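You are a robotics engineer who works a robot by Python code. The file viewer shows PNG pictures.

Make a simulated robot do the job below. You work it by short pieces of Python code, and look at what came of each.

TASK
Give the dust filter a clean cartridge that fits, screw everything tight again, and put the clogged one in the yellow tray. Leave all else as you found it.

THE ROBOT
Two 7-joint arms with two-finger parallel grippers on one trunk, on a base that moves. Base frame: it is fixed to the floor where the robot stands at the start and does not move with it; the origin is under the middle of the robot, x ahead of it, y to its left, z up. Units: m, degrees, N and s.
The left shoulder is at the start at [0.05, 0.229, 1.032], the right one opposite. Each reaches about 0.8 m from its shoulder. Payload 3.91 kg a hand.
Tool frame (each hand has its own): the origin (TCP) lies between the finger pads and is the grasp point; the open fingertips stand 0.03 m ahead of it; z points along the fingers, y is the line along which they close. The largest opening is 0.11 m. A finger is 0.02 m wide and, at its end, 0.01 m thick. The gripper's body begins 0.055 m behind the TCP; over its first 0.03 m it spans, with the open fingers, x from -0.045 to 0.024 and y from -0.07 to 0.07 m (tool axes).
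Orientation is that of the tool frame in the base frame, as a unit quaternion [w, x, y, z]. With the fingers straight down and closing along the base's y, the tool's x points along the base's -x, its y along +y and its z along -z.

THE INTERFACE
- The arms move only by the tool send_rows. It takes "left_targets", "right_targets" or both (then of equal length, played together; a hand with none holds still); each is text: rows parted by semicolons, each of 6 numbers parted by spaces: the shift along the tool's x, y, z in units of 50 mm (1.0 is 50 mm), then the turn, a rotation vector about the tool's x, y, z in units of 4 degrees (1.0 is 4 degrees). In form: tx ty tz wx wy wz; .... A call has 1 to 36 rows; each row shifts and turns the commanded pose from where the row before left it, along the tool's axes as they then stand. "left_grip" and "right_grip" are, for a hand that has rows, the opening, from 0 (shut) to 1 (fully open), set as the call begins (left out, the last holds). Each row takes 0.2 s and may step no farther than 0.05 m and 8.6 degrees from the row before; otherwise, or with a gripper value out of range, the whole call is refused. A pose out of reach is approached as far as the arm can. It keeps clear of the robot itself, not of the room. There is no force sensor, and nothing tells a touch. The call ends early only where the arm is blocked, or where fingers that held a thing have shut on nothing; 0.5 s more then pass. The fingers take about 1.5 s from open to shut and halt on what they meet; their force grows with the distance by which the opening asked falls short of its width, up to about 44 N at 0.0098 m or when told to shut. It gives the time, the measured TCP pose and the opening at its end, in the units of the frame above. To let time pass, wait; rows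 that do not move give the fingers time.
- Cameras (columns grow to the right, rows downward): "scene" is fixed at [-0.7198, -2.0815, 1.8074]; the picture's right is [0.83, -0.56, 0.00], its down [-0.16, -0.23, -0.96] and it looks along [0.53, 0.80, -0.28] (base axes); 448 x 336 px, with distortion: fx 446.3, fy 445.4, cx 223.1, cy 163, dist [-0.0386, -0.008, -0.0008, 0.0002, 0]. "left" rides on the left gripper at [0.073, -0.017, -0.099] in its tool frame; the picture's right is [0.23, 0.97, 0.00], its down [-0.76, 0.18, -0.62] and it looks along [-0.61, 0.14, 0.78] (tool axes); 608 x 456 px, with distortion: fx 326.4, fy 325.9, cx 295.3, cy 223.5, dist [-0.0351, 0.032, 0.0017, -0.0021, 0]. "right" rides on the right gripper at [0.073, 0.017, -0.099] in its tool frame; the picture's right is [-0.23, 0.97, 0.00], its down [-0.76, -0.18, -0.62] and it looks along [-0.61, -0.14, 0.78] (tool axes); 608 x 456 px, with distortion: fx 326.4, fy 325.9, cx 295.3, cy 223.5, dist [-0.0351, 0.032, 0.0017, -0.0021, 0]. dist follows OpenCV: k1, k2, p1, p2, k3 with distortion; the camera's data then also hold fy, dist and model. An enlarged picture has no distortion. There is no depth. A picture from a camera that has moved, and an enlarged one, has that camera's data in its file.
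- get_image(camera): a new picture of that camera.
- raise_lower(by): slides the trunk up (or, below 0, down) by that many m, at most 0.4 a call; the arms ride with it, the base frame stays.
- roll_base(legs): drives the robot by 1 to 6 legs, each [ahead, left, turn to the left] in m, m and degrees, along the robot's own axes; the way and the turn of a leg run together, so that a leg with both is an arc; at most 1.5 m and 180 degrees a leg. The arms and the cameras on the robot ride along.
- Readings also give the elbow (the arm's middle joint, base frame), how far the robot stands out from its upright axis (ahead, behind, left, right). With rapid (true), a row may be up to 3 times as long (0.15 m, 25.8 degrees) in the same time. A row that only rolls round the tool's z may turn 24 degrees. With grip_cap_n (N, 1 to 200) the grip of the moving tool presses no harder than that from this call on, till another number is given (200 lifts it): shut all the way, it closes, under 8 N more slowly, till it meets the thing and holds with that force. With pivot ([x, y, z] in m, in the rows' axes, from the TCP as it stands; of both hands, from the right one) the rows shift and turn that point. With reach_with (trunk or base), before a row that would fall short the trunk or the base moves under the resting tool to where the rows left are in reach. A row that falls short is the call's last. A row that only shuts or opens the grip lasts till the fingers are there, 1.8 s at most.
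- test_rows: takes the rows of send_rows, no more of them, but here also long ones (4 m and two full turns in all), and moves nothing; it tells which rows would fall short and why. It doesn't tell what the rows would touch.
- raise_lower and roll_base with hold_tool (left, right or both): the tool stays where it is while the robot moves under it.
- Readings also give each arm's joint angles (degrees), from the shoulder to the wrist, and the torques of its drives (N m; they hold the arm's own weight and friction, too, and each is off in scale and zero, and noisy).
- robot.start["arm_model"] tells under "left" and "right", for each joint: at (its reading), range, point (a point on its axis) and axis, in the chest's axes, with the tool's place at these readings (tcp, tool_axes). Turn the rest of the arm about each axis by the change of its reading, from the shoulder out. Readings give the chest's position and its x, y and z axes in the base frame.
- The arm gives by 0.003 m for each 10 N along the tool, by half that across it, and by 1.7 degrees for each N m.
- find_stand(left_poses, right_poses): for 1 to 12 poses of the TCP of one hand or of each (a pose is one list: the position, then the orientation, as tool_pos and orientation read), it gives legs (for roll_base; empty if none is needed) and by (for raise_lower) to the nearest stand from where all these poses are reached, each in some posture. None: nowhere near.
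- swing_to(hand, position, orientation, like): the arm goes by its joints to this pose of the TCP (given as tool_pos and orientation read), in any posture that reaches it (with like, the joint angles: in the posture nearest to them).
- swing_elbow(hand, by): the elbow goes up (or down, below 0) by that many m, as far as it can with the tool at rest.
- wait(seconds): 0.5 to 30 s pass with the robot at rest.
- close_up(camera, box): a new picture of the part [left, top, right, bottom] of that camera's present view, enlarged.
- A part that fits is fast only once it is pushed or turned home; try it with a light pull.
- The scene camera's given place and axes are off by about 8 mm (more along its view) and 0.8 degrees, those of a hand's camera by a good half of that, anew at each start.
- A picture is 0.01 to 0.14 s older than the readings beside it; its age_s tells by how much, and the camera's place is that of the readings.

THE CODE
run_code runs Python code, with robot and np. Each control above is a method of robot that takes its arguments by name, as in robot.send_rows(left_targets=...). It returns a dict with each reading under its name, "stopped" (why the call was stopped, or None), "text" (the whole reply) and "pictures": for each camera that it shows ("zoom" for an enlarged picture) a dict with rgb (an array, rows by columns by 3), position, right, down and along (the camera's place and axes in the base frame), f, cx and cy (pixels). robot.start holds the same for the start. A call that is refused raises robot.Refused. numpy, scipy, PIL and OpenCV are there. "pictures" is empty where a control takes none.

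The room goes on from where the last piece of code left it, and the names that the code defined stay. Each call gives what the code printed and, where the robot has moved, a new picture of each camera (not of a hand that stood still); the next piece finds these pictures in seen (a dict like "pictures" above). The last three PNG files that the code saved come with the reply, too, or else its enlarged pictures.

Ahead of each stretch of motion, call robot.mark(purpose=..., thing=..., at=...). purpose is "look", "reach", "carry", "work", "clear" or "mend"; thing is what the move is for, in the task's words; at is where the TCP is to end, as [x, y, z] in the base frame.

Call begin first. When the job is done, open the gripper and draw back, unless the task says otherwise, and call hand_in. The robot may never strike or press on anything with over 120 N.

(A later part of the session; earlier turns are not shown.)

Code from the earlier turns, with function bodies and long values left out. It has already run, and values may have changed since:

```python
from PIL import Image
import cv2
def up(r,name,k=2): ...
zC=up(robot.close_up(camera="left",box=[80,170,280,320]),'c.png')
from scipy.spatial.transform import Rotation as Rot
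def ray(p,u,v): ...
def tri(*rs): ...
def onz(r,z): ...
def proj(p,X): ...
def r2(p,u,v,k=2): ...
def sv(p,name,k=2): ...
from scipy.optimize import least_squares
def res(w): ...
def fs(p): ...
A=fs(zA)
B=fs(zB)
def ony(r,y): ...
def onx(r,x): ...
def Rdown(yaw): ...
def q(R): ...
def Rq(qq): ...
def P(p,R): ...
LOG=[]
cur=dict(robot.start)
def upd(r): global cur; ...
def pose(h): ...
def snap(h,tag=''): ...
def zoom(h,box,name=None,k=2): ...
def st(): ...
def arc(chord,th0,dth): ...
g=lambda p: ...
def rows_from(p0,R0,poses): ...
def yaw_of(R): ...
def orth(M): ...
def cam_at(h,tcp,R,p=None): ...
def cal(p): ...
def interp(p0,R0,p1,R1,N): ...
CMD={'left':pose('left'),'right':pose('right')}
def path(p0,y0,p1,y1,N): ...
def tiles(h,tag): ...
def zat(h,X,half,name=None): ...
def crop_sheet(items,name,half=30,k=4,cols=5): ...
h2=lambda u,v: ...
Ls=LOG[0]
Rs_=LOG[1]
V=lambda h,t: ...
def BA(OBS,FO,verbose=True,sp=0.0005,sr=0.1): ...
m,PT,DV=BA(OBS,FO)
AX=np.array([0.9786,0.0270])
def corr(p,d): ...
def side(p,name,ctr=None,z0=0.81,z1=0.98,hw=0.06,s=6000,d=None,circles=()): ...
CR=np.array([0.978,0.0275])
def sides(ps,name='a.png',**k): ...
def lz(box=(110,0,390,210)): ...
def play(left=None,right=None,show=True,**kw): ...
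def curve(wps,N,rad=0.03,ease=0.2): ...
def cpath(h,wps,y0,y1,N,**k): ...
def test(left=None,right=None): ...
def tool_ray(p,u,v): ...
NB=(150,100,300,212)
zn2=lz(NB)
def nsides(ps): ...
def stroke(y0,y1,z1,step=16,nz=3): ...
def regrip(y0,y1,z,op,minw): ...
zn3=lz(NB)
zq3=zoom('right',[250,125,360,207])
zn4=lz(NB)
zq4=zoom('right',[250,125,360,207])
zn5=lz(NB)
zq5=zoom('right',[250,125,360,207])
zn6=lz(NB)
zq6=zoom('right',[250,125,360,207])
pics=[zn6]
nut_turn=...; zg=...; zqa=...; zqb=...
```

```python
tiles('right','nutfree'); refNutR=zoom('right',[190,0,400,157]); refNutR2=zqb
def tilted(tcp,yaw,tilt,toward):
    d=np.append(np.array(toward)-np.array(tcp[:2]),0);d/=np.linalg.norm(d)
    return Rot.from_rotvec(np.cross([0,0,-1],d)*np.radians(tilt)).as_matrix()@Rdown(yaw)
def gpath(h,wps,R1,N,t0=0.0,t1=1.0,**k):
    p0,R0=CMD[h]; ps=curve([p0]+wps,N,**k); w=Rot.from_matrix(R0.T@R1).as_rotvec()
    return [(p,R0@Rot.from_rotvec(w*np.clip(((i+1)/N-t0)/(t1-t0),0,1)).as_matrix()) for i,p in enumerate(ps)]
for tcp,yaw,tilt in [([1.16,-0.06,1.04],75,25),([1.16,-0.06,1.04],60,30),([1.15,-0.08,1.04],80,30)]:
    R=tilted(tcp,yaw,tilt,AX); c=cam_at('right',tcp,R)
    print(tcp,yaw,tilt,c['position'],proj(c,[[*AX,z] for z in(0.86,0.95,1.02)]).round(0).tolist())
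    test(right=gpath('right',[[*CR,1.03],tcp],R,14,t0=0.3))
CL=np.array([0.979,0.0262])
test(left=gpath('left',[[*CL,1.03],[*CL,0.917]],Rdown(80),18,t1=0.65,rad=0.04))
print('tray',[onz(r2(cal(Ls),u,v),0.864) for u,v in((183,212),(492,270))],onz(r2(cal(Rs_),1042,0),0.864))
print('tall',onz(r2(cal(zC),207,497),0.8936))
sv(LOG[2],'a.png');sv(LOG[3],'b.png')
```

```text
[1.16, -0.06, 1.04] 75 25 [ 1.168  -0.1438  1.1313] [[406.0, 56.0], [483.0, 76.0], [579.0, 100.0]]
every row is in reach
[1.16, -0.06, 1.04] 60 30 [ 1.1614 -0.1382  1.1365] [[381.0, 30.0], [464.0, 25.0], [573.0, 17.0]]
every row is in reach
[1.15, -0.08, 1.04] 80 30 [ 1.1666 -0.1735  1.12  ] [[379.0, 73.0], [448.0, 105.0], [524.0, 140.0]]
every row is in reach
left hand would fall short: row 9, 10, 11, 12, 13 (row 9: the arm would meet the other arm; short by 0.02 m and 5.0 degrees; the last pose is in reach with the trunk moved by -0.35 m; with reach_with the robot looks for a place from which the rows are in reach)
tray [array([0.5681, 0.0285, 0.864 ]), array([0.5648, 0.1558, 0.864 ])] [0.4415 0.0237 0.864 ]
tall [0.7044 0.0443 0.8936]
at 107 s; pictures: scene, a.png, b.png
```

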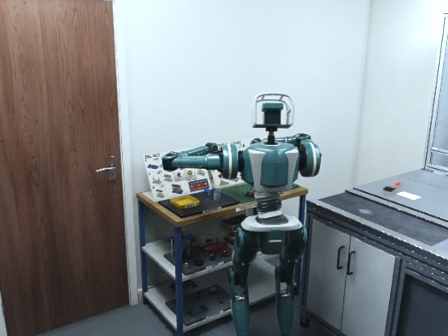

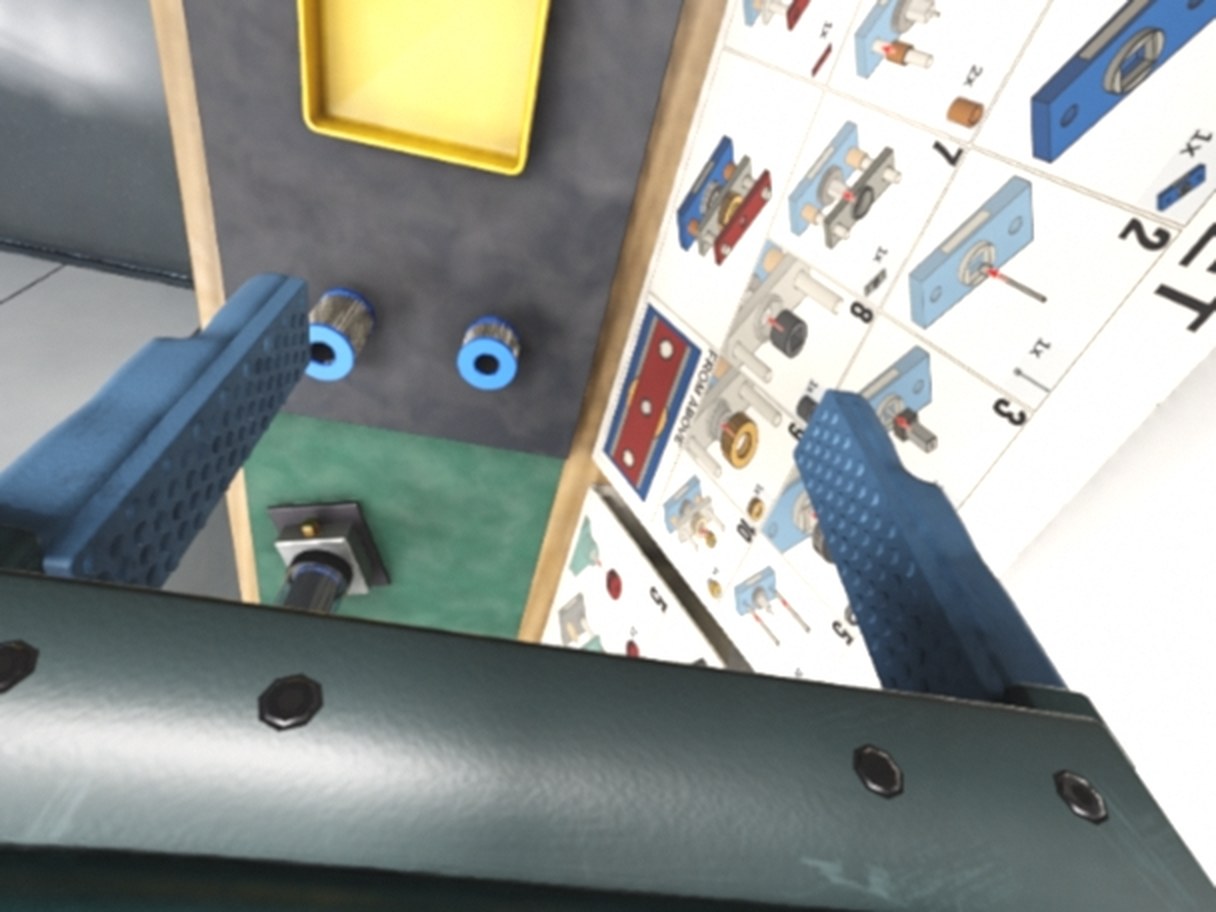

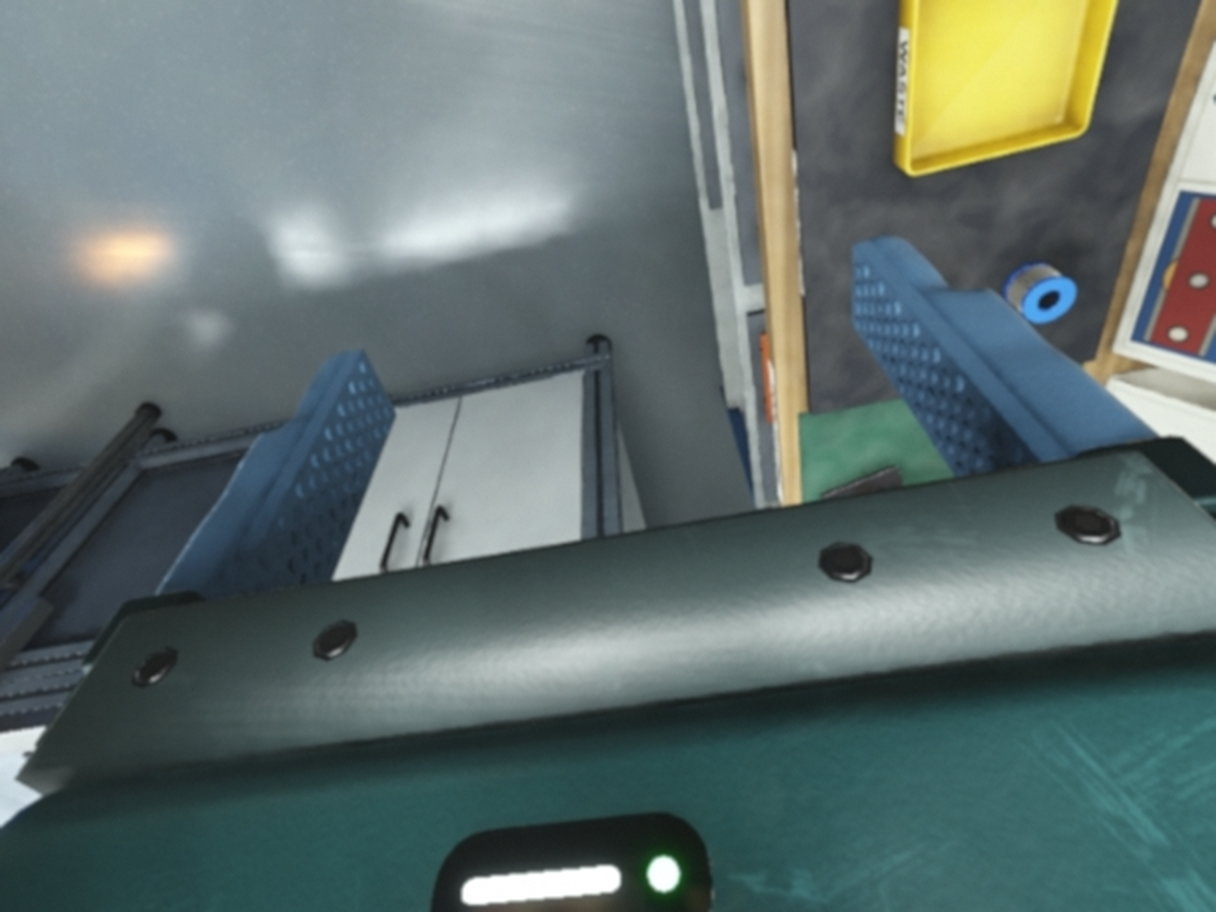

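```python
PRW=np.array([1.16,-0.08,1.04]); RRW=tilted(PRW,80,30,AX)
ps=gpath('right',[[*CR,1.03],PRW],RRW,16,t0=0.3,ease=0.3)
assert test(right=ps)
robot.mark(purpose="carry",thing="cartridge nut",at=PRW.tolist())
r=play(right=ps)
zs0=lz(NB); side(zs0,'a.png',d=DV['Lwait'],z0=0.90,z1=0.96,hw=0.03,s=10000)
ps=gpath('left',[[*CL,1.025],[*CL,0.917]],Rdown(80),18,t1=0.65,rad=0.04)
assert test(left=ps)
robot.mark(purpose="reach",thing="clogged cartridge",at=[0.979,0.0262,0.917])
r=play(left=ps,left_grip=0.68)
tiles('left','old'); tiles('right','wait')
zo=zoom('left',[170,60,410,240],'b.png')
zw=zat('right',[*AX,0.90],90,'c.png')
```

```text
every row is in reach
right pos [ 1.1594 -0.0803  1.041 ] err mm [-0.6 -0.3  1. ] deg [-0.02  0.04  0.18] yaw 77.6 w 0.0261 
   j [92.7, 56.3, -89.3, 90.0, -64.0, 75.5, -166.5] tq [10.31, -0.85, 7.51, -1.2, 0.27, -0.21, 0.14] chest 1.1816
every row is in reach
left pos [0.9775 0.0255 0.9165] err mm [-1.5 -0.7 -0.5] deg [ 0.09  0.07 -0.14] yaw 79.9 w 0.075 
   j [79.6, 4.5, -88.1, 66.4, -100.0, 87.0, -100.4] tq [15.5, -0.08, 7.8, 0.85, 0.05, -0.14, -0.01] chest 1.1816
at 115 s; pictures: scene, right, left, a.png, b.png, c.png
```

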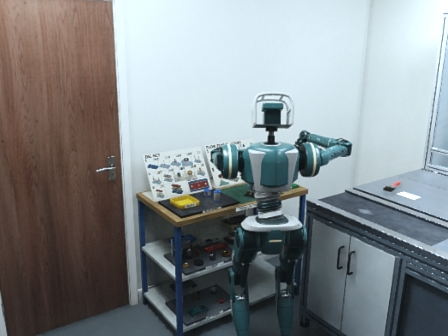

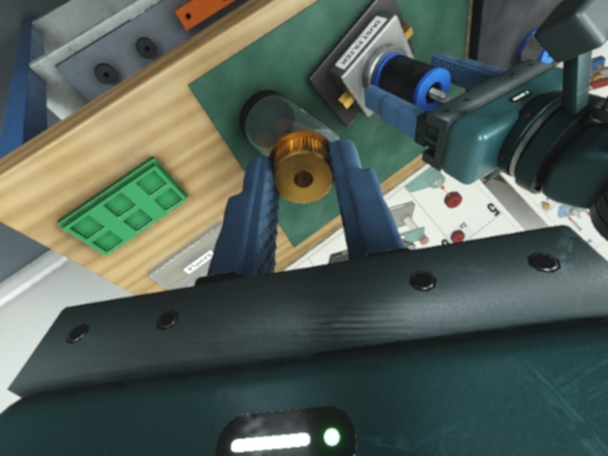

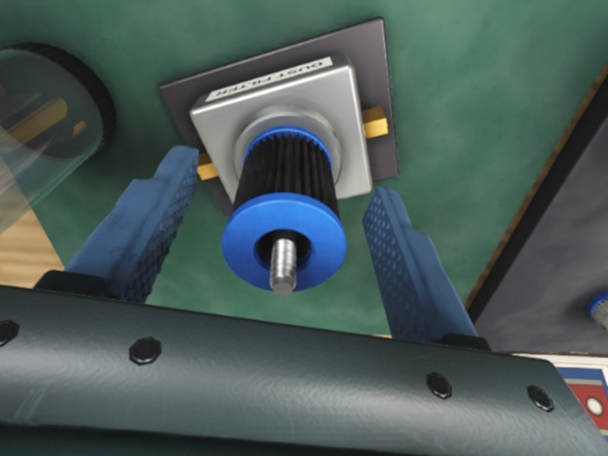

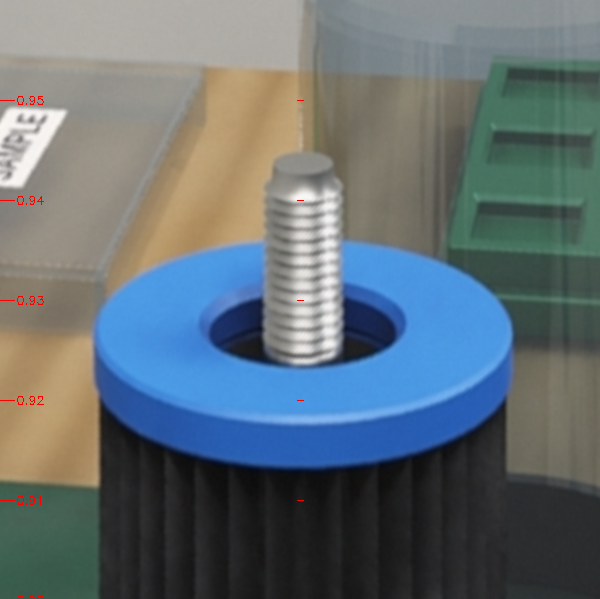

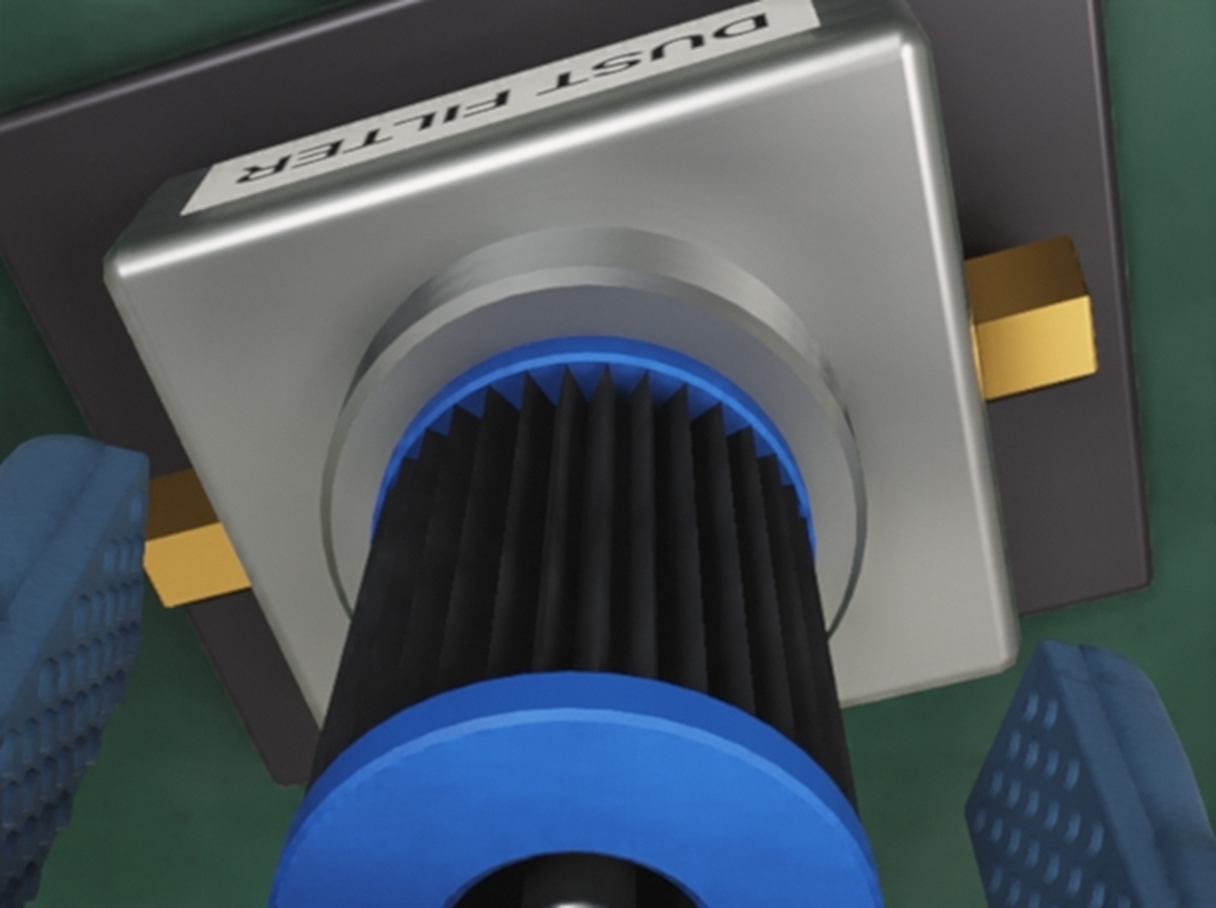

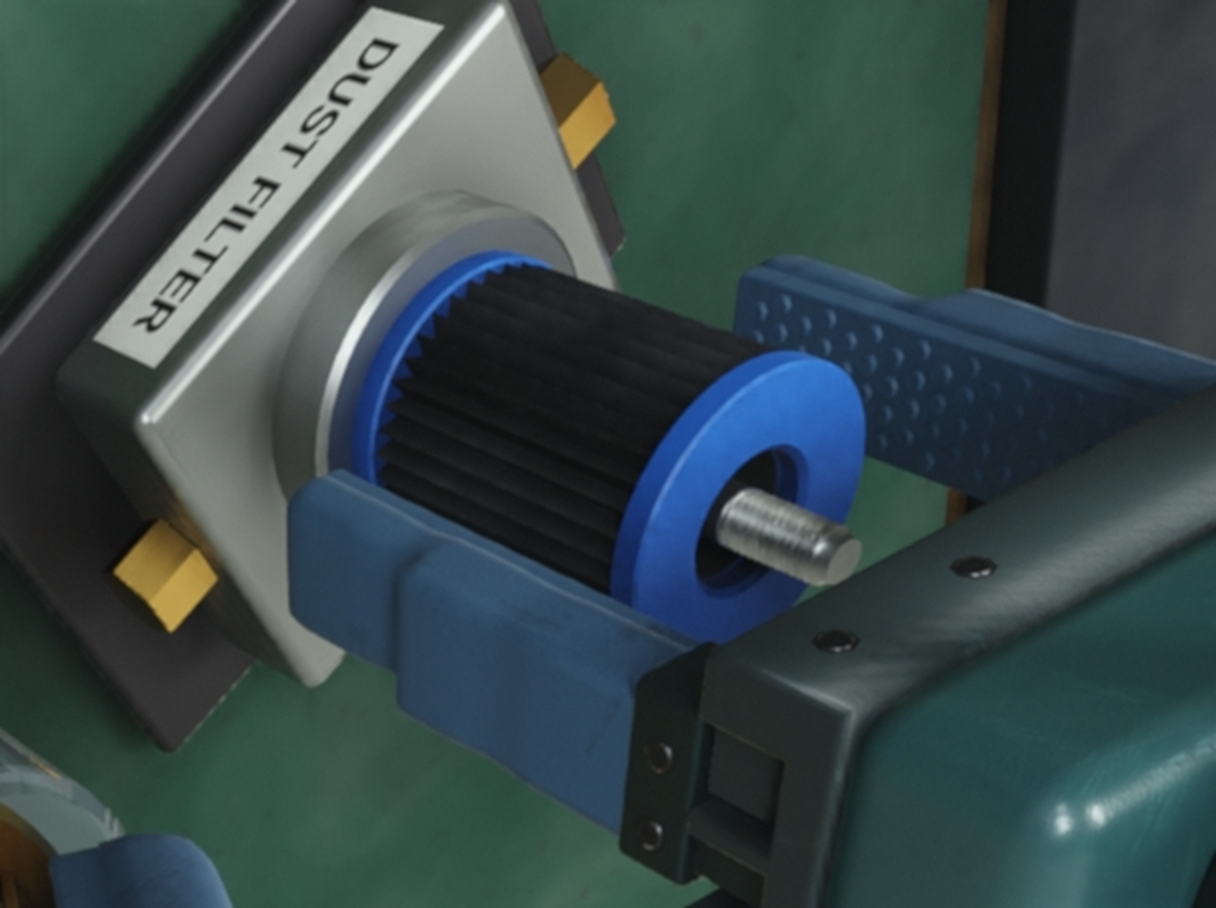

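```python
RFIX=(zw['tcp'].copy(),zw['R'].copy())
def cap_fit(p,ztool,rad=0.021):
    """centre (tool frame) of the blue top cap: far half of its outline, circle of known radius"""
    hsv=cv2.cvtColor(p['rgb'],cv2.COLOR_RGB2HSV)
    mk=((hsv[...,0]>98)&(hsv[...,0]<118)&(hsv[...,1]>165)&(hsv[...,2]>110)).astype(np.uint8)
    cs,_=cv2.findContours(mk,cv2.RETR_EXTERNAL,cv2.CHAIN_APPROX_NONE); c=max(cs,key=cv2.contourArea)[:,0].astype(float)
    rs=[tool_ray(p,u,v) for u,v in c[::4]]
    X=np.array([onz(r_,ztool) for r_ in rs]); xc=(X[:,0].min()+X[:,0].max())/2
    far=[r_ for r_,x in zip(rs,X) if x[0]<xc+0.002]; near=[r_ for r_,x in zip(rs,X) if x[0]>xc+0.012]
    def res(x): return np.r_[[np.linalg.norm(onz(r_,x[2]+0.0003)[:2]-x[:2])-rad+0.0002 for r_ in far],[np.linalg.norm(onz(r_,x[2]+0.005)[:2]-x[:2])-rad for r_ in near]]*1000
    s=least_squares(res,[0,0,ztool],loss='soft_l1',f_scale=0.15,x_scale=0.001)
    return s.x,np.median(np.abs(s.fun))
CB=[185,160,385,310]
zc0=zoom('left',CB); e=cap_fit(zc0,-0.0105); print(e)
assert np.linalg.norm(e[0][:2])<0.002
r=play(left=[CMD['left']],left_grip=0.0,grip_cap_n=20)
zc1=zoom('left',CB); print(cap_fit(zc1,-0.0105)); zo1=zoom('left',[170,60,410,240])
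TP=np.array([0.507,0.090])
ps=cpath('left',[[*CL,1.04],[*TP,1.0],[*TP,0.8895]],80,88,32,rad=0.035,ease=0.25)
assert test(left=ps) and 0.036<cur['left_width']<0.046
robot.mark(purpose="carry",thing="clogged cartridge",at=[0.507,0.09,0.888])
r=play(left=ps)
zt0=zoom('scene',[165,180,213,216],'a.png')
zs1=zat('right',[*AX,0.90],70,'b.png')
print(cap_fit(zoom('left',CB),-0.0105))
```

```text
(array([-0.0049,  0.0013, -0.0037]), np.float64(1.327069595277345))
Traceback (most recent call last):
  File "code34", line 16, in <module>
    assert np.linalg.norm(e[0][:2])<0.002
           ^^^^^^^^^^^^^^^^^^^^^^^^^^^^^^
AssertionError
at 115 s; pictures: 214_zoom.png
```

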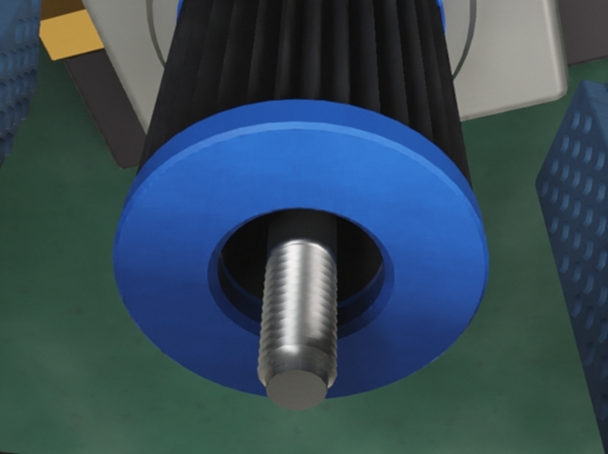

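```python
def cap_fit(p,ztool,rad=0.021,name=None):
    hsv=cv2.cvtColor(cv2.GaussianBlur(p['rgb'],(3,3),0),cv2.COLOR_RGB2HSV)
    mk=((hsv[...,0]>100)&(hsv[...,0]<122)&(hsv[...,1]>150)&(hsv[...,2]>65)).astype(np.uint8)
    cs,_=cv2.findContours(mk,cv2.RETR_EXTERNAL,cv2.CHAIN_APPROX_NONE); c=max(cs,key=cv2.contourArea)
    hull=cv2.convexHull(c); c=np.array([q_ for q_ in c[::3,0].astype(float) if cv2.pointPolygonTest(hull,tuple(q_),True)<1.5])
    rs=[tool_ray(p,u,v) for u,v in c]
    X=np.array([onz(r_,ztool) for r_ in rs]); xc=(X[:,0].min()+X[:,0].max())/2
    far=[r_ for r_,x in zip(rs,X) if x[0]<xc-0.003]; near=[r_ for r_,x in zip(rs,X) if x[0]>xc+0.004]
    def res(x): return np.r_[[np.linalg.norm(onz(r_,x[2]+0.0007)[:2]-x[:2])-rad for r_ in far],[np.linalg.norm(onz(r_,x[2]+0.005)[:2]-x[:2])-rad for r_ in near]]*1000
    s=least_squares(res,[0,0,ztool],loss='soft_l1',f_scale=0.15,x_scale=0.001)
    if name:
        a=p['rgb'].copy()
        for u,v in c: cv2.circle(a,(int(u),int(v)),1,(255,0,0),-1)
        Image.fromarray(a).save(name)
    return s.x,np.median(np.abs(s.fun))
print(cap_fit(zc0,-0.0105,name='a.png'), onz(tool_ray(zc0,297,389),-0.0265))
```

```text
(array([-0.0017,  0.0006, -0.0089]), np.float64(0.05669537432999826)) [ 0.0003  0.0004 -0.0265]
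at 115 s; pictures: a.png
```

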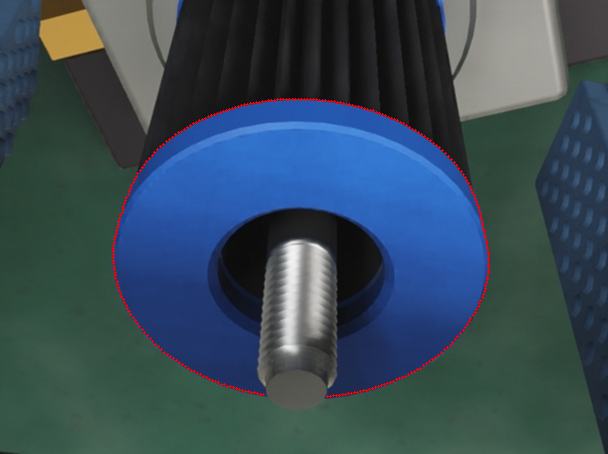

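```python
r=play(left=[CMD['left']],left_grip=0.0,grip_cap_n=20)
zc1=zoom('left',CB); print(cap_fit(zc1,-0.0105)); zo1=zoom('left',[170,60,410,240])
TP=np.array([0.507,0.090])
ps=cpath('left',[[*CL,1.04],[*TP,1.0],[*TP,0.8895]],80,88,32,rad=0.035,ease=0.25)
assert test(left=ps) and 0.036<cur['left_width']<0.046
robot.mark(purpose="carry",thing="clogged cartridge",at=[0.507,0.09,0.888])
r=play(left=ps)
zt0=zoom('scene',[165,180,213,216],'a.png')
zs1=zat('right',[*AX,0.90],70,'b.png')
print(cap_fit(zoom('left',CB),-0.0105))
```

```text
left pos [0.9775 0.0273 0.9172] err mm [-1.5  1.1  0.2] deg [-0.07  0.09 -0.14] yaw 79.9 w 0.0414 
   j [79.7, 4.5, -88.0, 66.4, -99.9, 87.0, -100.5] tq [15.74, -1.02, 8.04, 0.97, 0.02, -0.09, 0.01] chest 1.1816
(array([-0.0013,  0.0004, -0.0081]), np.float64(0.07199370595122045))
every row is in reach
left pos [0.5048 0.0923 0.8908] err mm [-2.2  2.3  1.3] deg [ 0.17  0.32 -0.11] yaw 87.9 w 0.0414 
   j [65.8, 86.6, -84.2, 112.0, -98.7, 73.6, -127.9] tq [6.17, 2.66, 8.17, 0.86, -0.05, -0.17, 0.11] chest 1.1816
(array([-0.0018,  0.0004, -0.0074]), np.float64(0.05614539607049114))
at 124 s; pictures: scene, left, a.png, b.png
```

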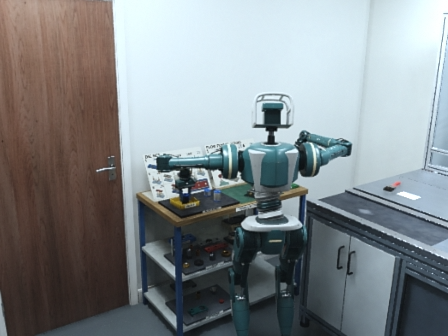

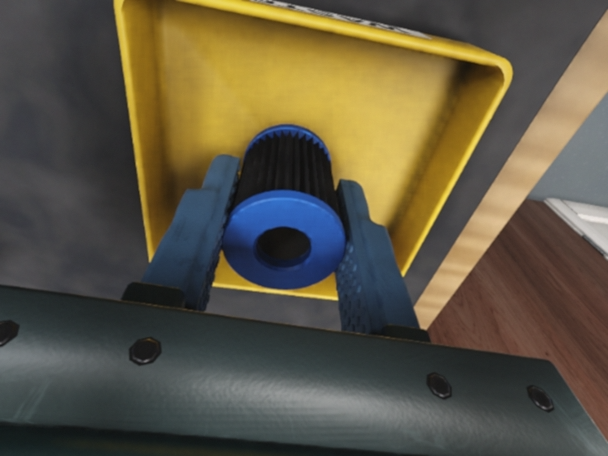

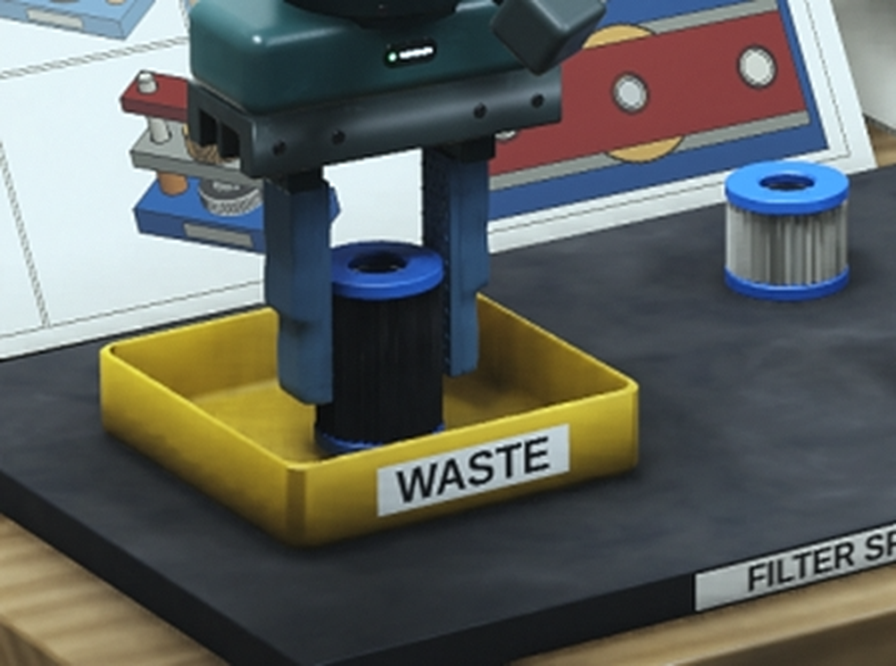

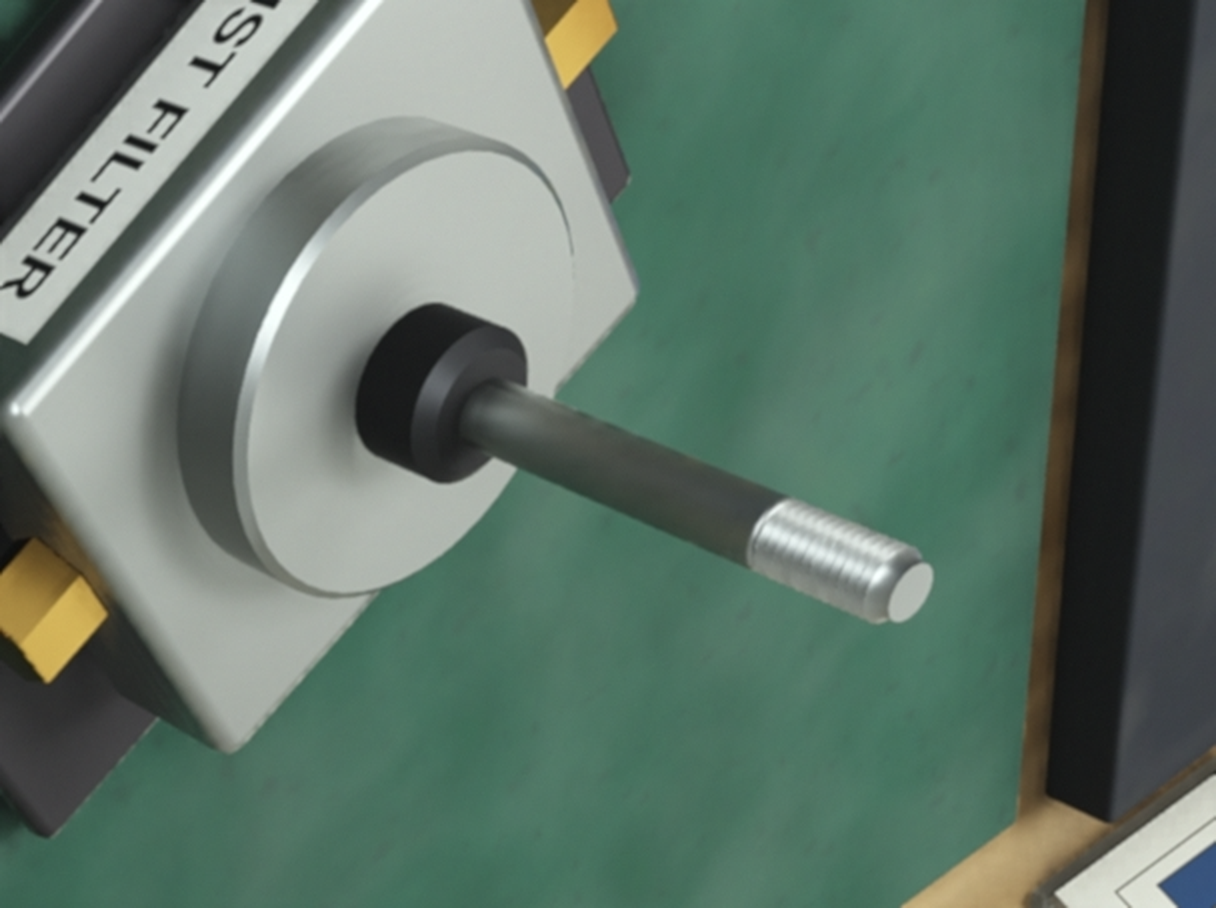

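```python
def zline(r_,xy):
    o,d=r_; t=(np.array(xy)-o[:2])@d[:2]/(d[:2]@d[:2]); X=o+t*d; return X,X[:2]-xy
print(zline(r2(fs(zt0),380,263),np.array([0.5055,0.092])),zline(r2(B,547,262),np.array([0.7044,0.0443])),zline(r2(B,363,237),PT['short'][:2]),zline(r2(A,450,160),AX))
zt1=zoom('left',[100,0,520,315],'a.png')
print(tri(r2(cal(Ls),208,190),r2(cal(Rs_),1015,225)), tri(r2(cal(Ls),479,232),r2(cal(LOG[3]),1064,121)))
```

```text
(array([0.5049, 0.0923, 0.9053]), array([-0.0006,  0.0003])) (array([0.7019, 0.0459, 0.8993]), array([-0.0025,  0.0016])) (array([0.6995, 0.1552, 0.8766]), array([-0.0027,  0.0017])) (array([0.9778, 0.0276, 0.9484]), array([-0.0008,  0.0006]))
(array([0.5588, 0.0356, 0.8551]), [np.float64(0.0012870382545118123), np.float64(0.0012870382545117792)]) (array([0.5574, 0.1468, 0.8475]), [np.float64(0.0015529069005346273), np.float64(0.0015529069005345787)])
at 124 s; pictures: a.png
```

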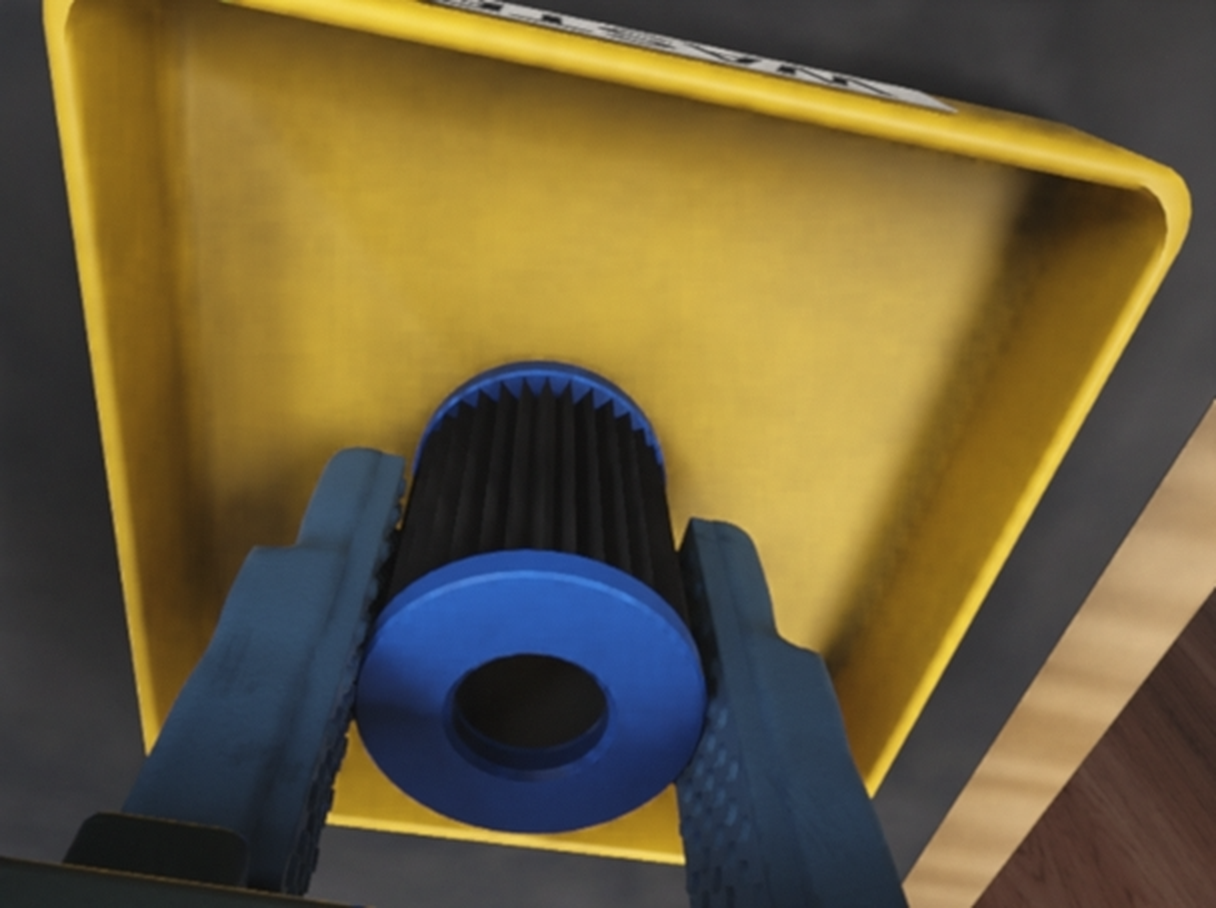

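```python
r=play(left=path(CMD['left'][0],88,[*TP,0.8858],88,2))
robot.mark(purpose="clear",thing="clogged cartridge",at=[0.507,0.09,0.886])
r=play(left=[CMD['left']],left_grip=0.64)
zt2=zoom('left',[100,0,520,315],'a.png')
NP=np.array([0.7050,0.0433])
ps=cpath('left',[[*TP,0.965],[*NP,0.965],[*NP,0.8845]],88,80,18,rad=0.03,ease=0.25)
assert test(left=ps) and cur['left_width']>0.06
robot.mark(purpose="reach",thing="clean cartridge",at=[0.705,0.0433,0.8845])
r=play(left=ps)
zc2=zoom('left',CB); print(cap_fit(zc2,-0.0105))
Image.fromarray(np.hstack([zc0['rgb'],zc2['rgb']])).save('b.png')
zt3=zoom('scene',[165,170,229,218],'c.png')
```

```text
left pos [0.5063 0.0917 0.8898] err mm [-0.7  1.7  4. ] deg [ 0.08 -0.08 -0.11] yaw 87.9 w 0.0414 
   j [65.7, 86.4, -84.2, 111.7, -98.7, 73.5, -128.0] tq [4.12, 2.13, 6.09, 0.24, 0.03, -0.56, 0.02] chest 1.1823
left pos [0.5061 0.0907 0.8862] err mm [-0.9  0.7  0.4] deg [ 0.08 -0.08 -0.11] yaw 87.9 w 0.0701 
   j [65.4, 86.3, -84.4, 111.7, -98.9, 73.1, -127.9] tq [6.04, 3.68, 7.88, 0.98, 0.04, -0.07, 0.12] chest 1.1816
every row is in reach
left pos [0.7045 0.0438 0.8837] err mm [-0.5  0.5 -0.8] deg [ 0.32 -0.03  0.02] yaw 80.0 w 0.0701 
   j [70.9, 55.5, -87.6, 113.7, -105.6, 82.1, -103.3] tq [10.62, 1.65, 8.12, 1.65, 0.01, -0.16, 0.02] chest 1.1818
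(array([ 0.0001,  0.0023, -0.0125]), np.float64(0.14170726470132816))
at 129 s; pictures: scene, left, a.png, b.png, c.png
```

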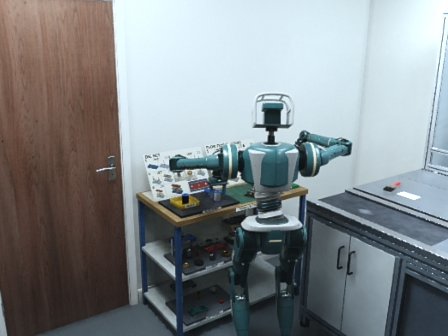

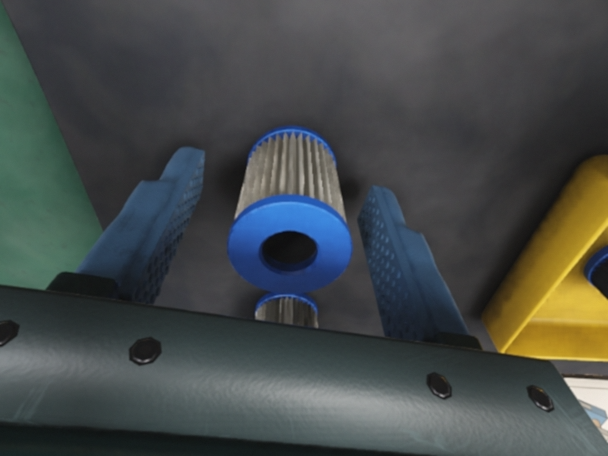

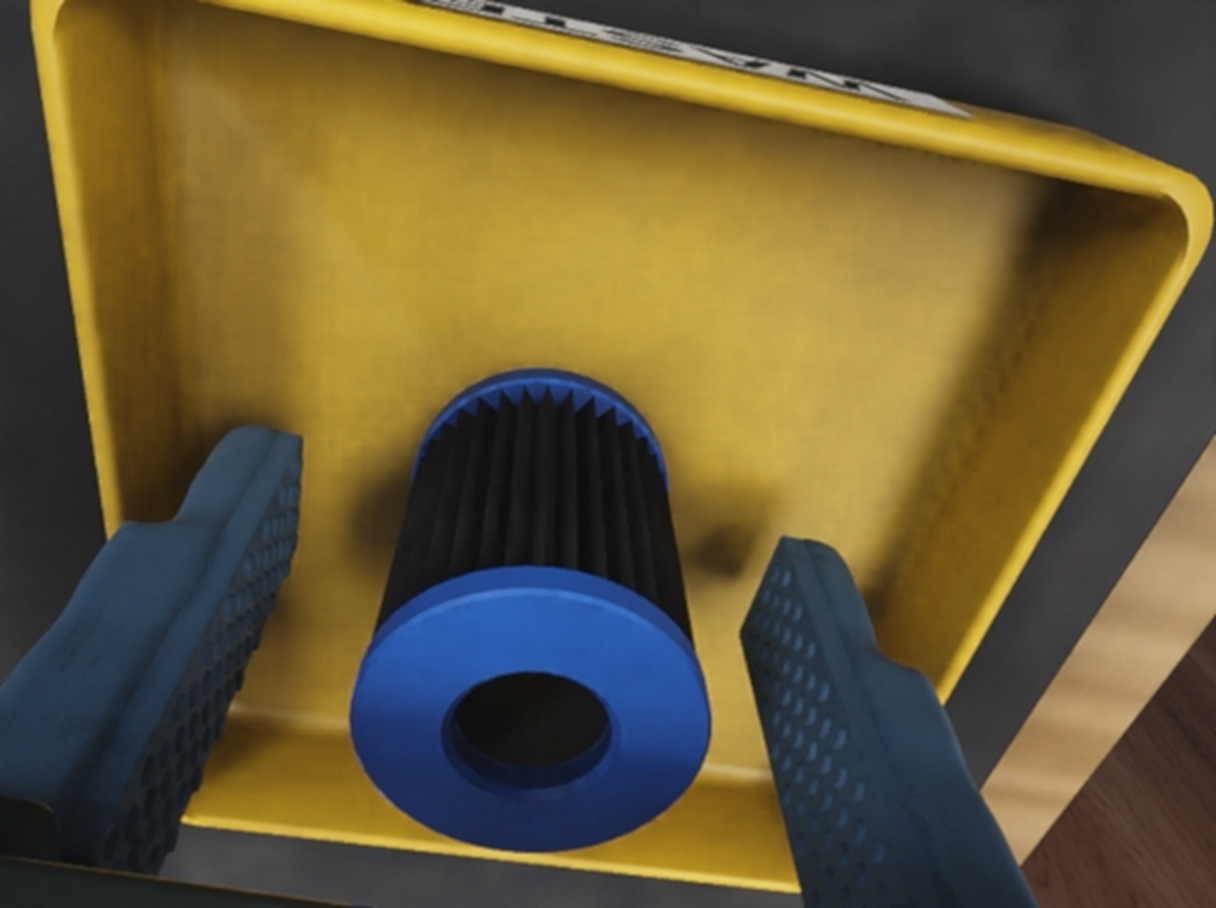

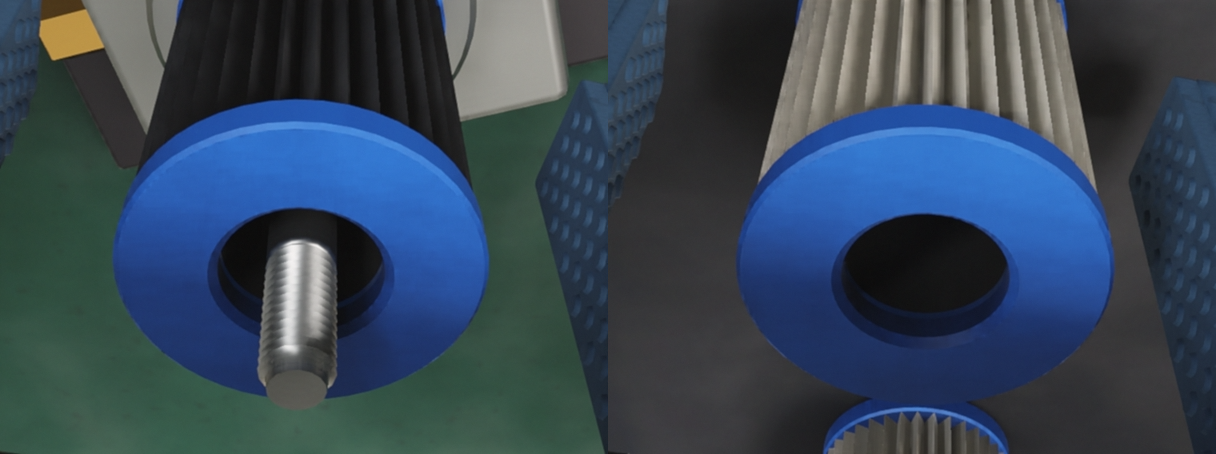

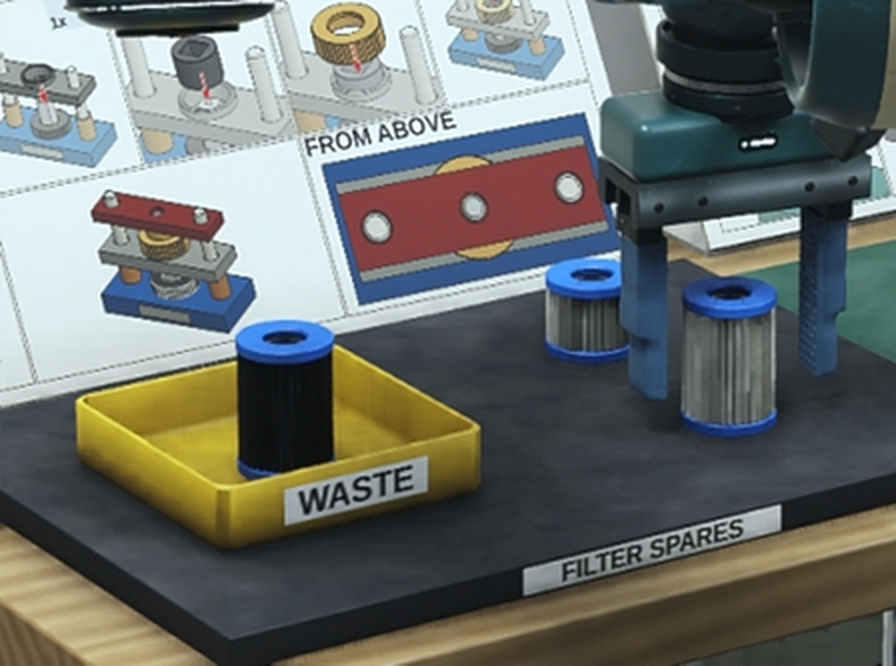

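```python
p,R=CMD['left']
r=play(left=[(p+R[:,1]*0.0017,R)]*5,left_grip=0.0,grip_cap_n=20)
zc3=zoom('left',CB); zo3=zoom('left',[170,60,410,240]); print(cap_fit(zc3,-0.0105))
assert 0.038<cur['left_width']<0.044
ps=cpath('left',[[*CMD['left'][0][:2],1.03],[*CL,1.03],[*CL,1.002]],80,80,20,rad=0.07,ease=0.25)
assert test(left=ps)
robot.mark(purpose="carry",thing="clean cartridge",at=[0.979,0.0262,0.9165])
r=play(left=ps)
zc4=zoom('left',CB); zo4=zoom('left',[170,60,410,240]); print(cap_fit(zc4,-0.0105))
Image.fromarray(np.vstack([np.hstack([zo1['rgb'],zo4['rgb']]),np.hstack([zc1['rgb'],zc4['rgb']])])).save('b.png')
def rz(box):
    p=zoom('right',box); p['tcp'],p['R']=RFIX; return p
zw1=rz([330,10,550,175]); side(zw1,'a.png',z0=0.83,z1=1.04,hw=0.06,s=5000,circles=[(0.952,0.0208),(1.012,0.0208)]);
```

```text
left pos [0.7013 0.0443 0.8847] err mm [-2.   0.7  0.2] deg [ 0.32 -0.03  0.18] yaw 80.2 w 0.0435 
   j [70.9, 55.9, -87.6, 113.8, -105.6, 82.1, -103.5] tq [10.9, 0.97, 8.25, 1.55, 0.04, -0.01, -0.03] chest 1.1818
(array([ 0.0001,  0.0002, -0.0119]), np.float64(0.1258372255703681))
every row is in reach
left pos [0.9777 0.0283 1.0011] err mm [-1.3  2.1 -0.9] deg [0.25 0.06 0.18] yaw 80.2 w 0.0408 
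   j [87.5, 5.1, -83.9, 68.4, -94.8, 94.6, -99.3] tq [15.97, 0.4, 8.18, 1.01, 0.0, -0.18, 0.04] chest 1.1801
(array([-0.002 ,  0.0006, -0.0084]), np.float64(0.0756457555541757))
at 135 s; pictures: scene, left, b.png, a.png
```

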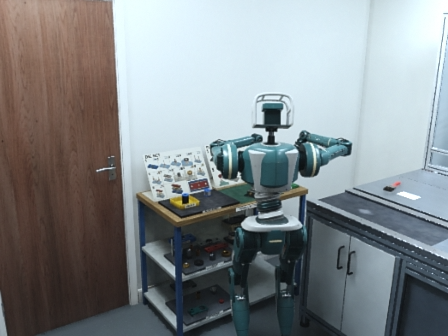

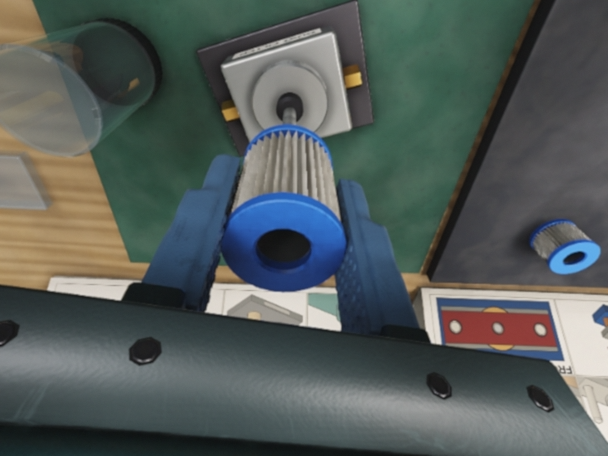

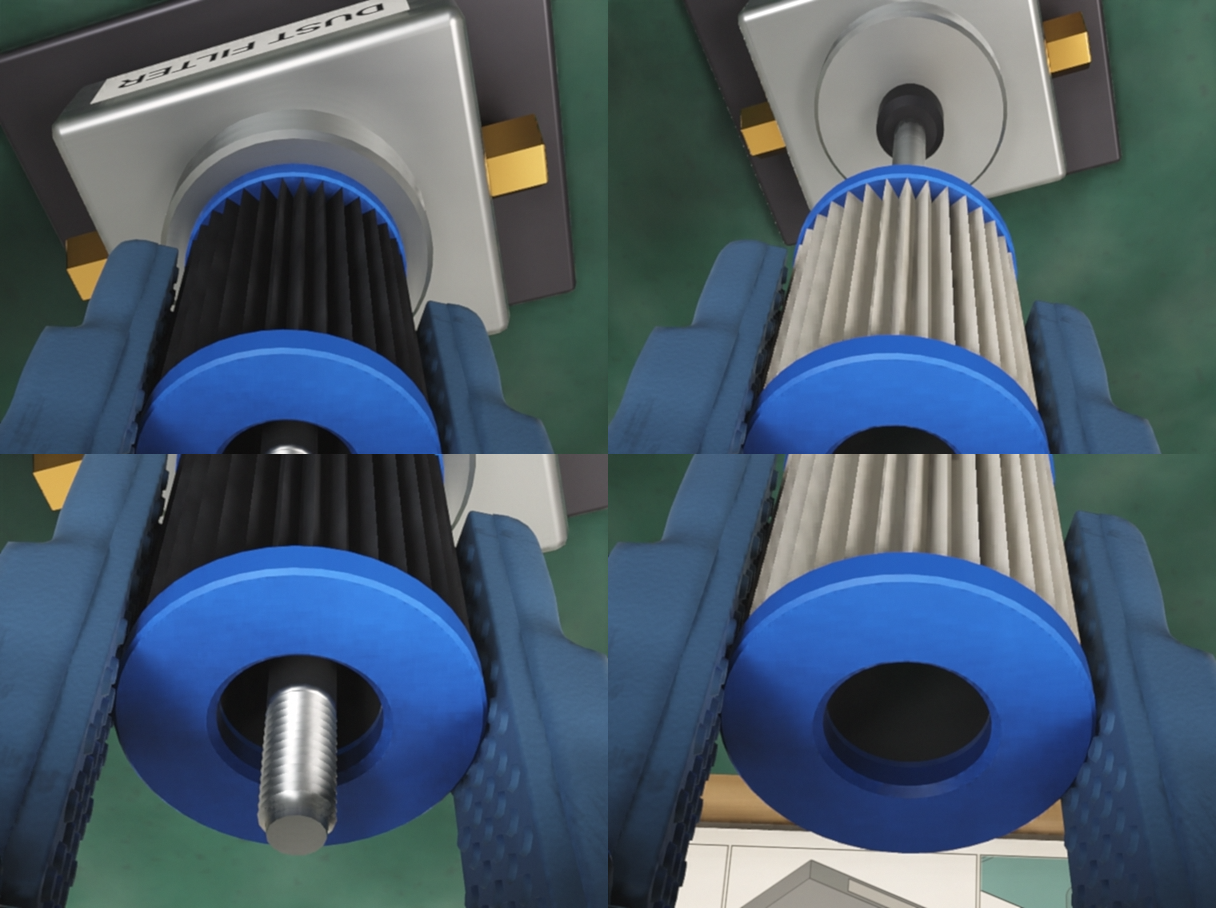

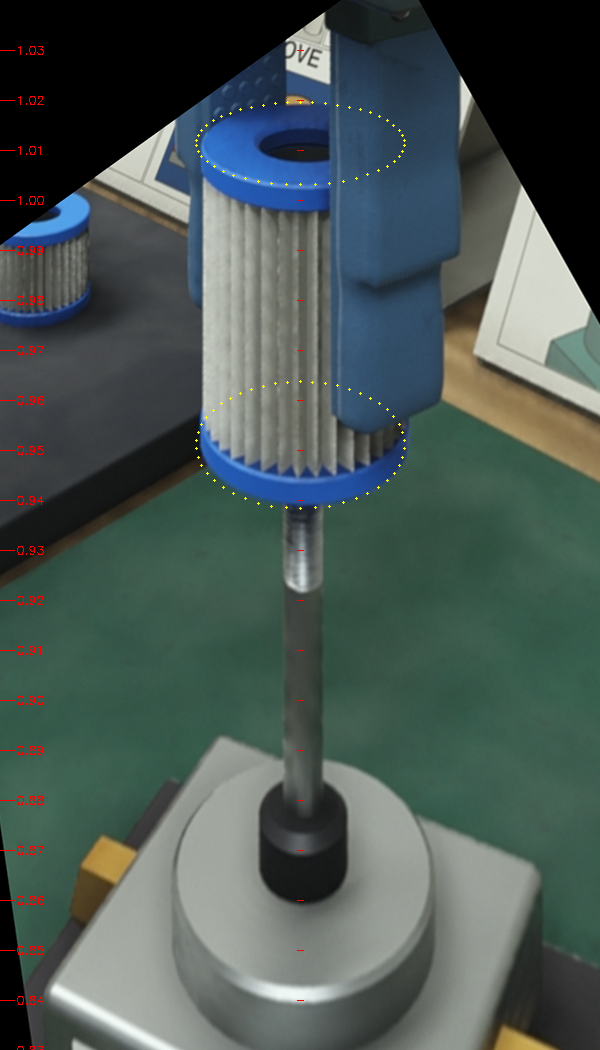

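```python
ps=[(np.array([*CL,z]),Rdown(80)) for z in (0.998,0.991,0.981,0.969,0.957,0.946,0.937,0.931,0.927,0.923,0.920,0.917,0.915)]
r=play(left=ps)
zc5=zoom('left',CB); zo5=zoom('left',[170,60,410,240])
Image.fromarray(np.vstack([np.hstack([zo1['rgb'],zo5['rgb']]),np.hstack([zc1['rgb'],zc5['rgb']])])).save('b.png')
zw2=rz([320,10,500,145])
Image.fromarray(np.hstack([side(p,None,z0=0.83,z1=0.96,hw=0.04,s=7000) for p in (zw,zw2)])).save('a.png')
```

```text
left pos [0.9778 0.0271 0.9168] err mm [-1.2  0.9  1.8] deg [ 0.32 -0.03  0.18] yaw 80.2 w 0.0408 
   j [80.0, 4.7, -88.6, 66.7, -99.7, 86.5, -100.1] tq [13.81, -0.59, 7.13, 0.39, -0.01, -0.44, -0.02] chest 1.1802
at 138 s; pictures: scene, left, b.png, a.png
```

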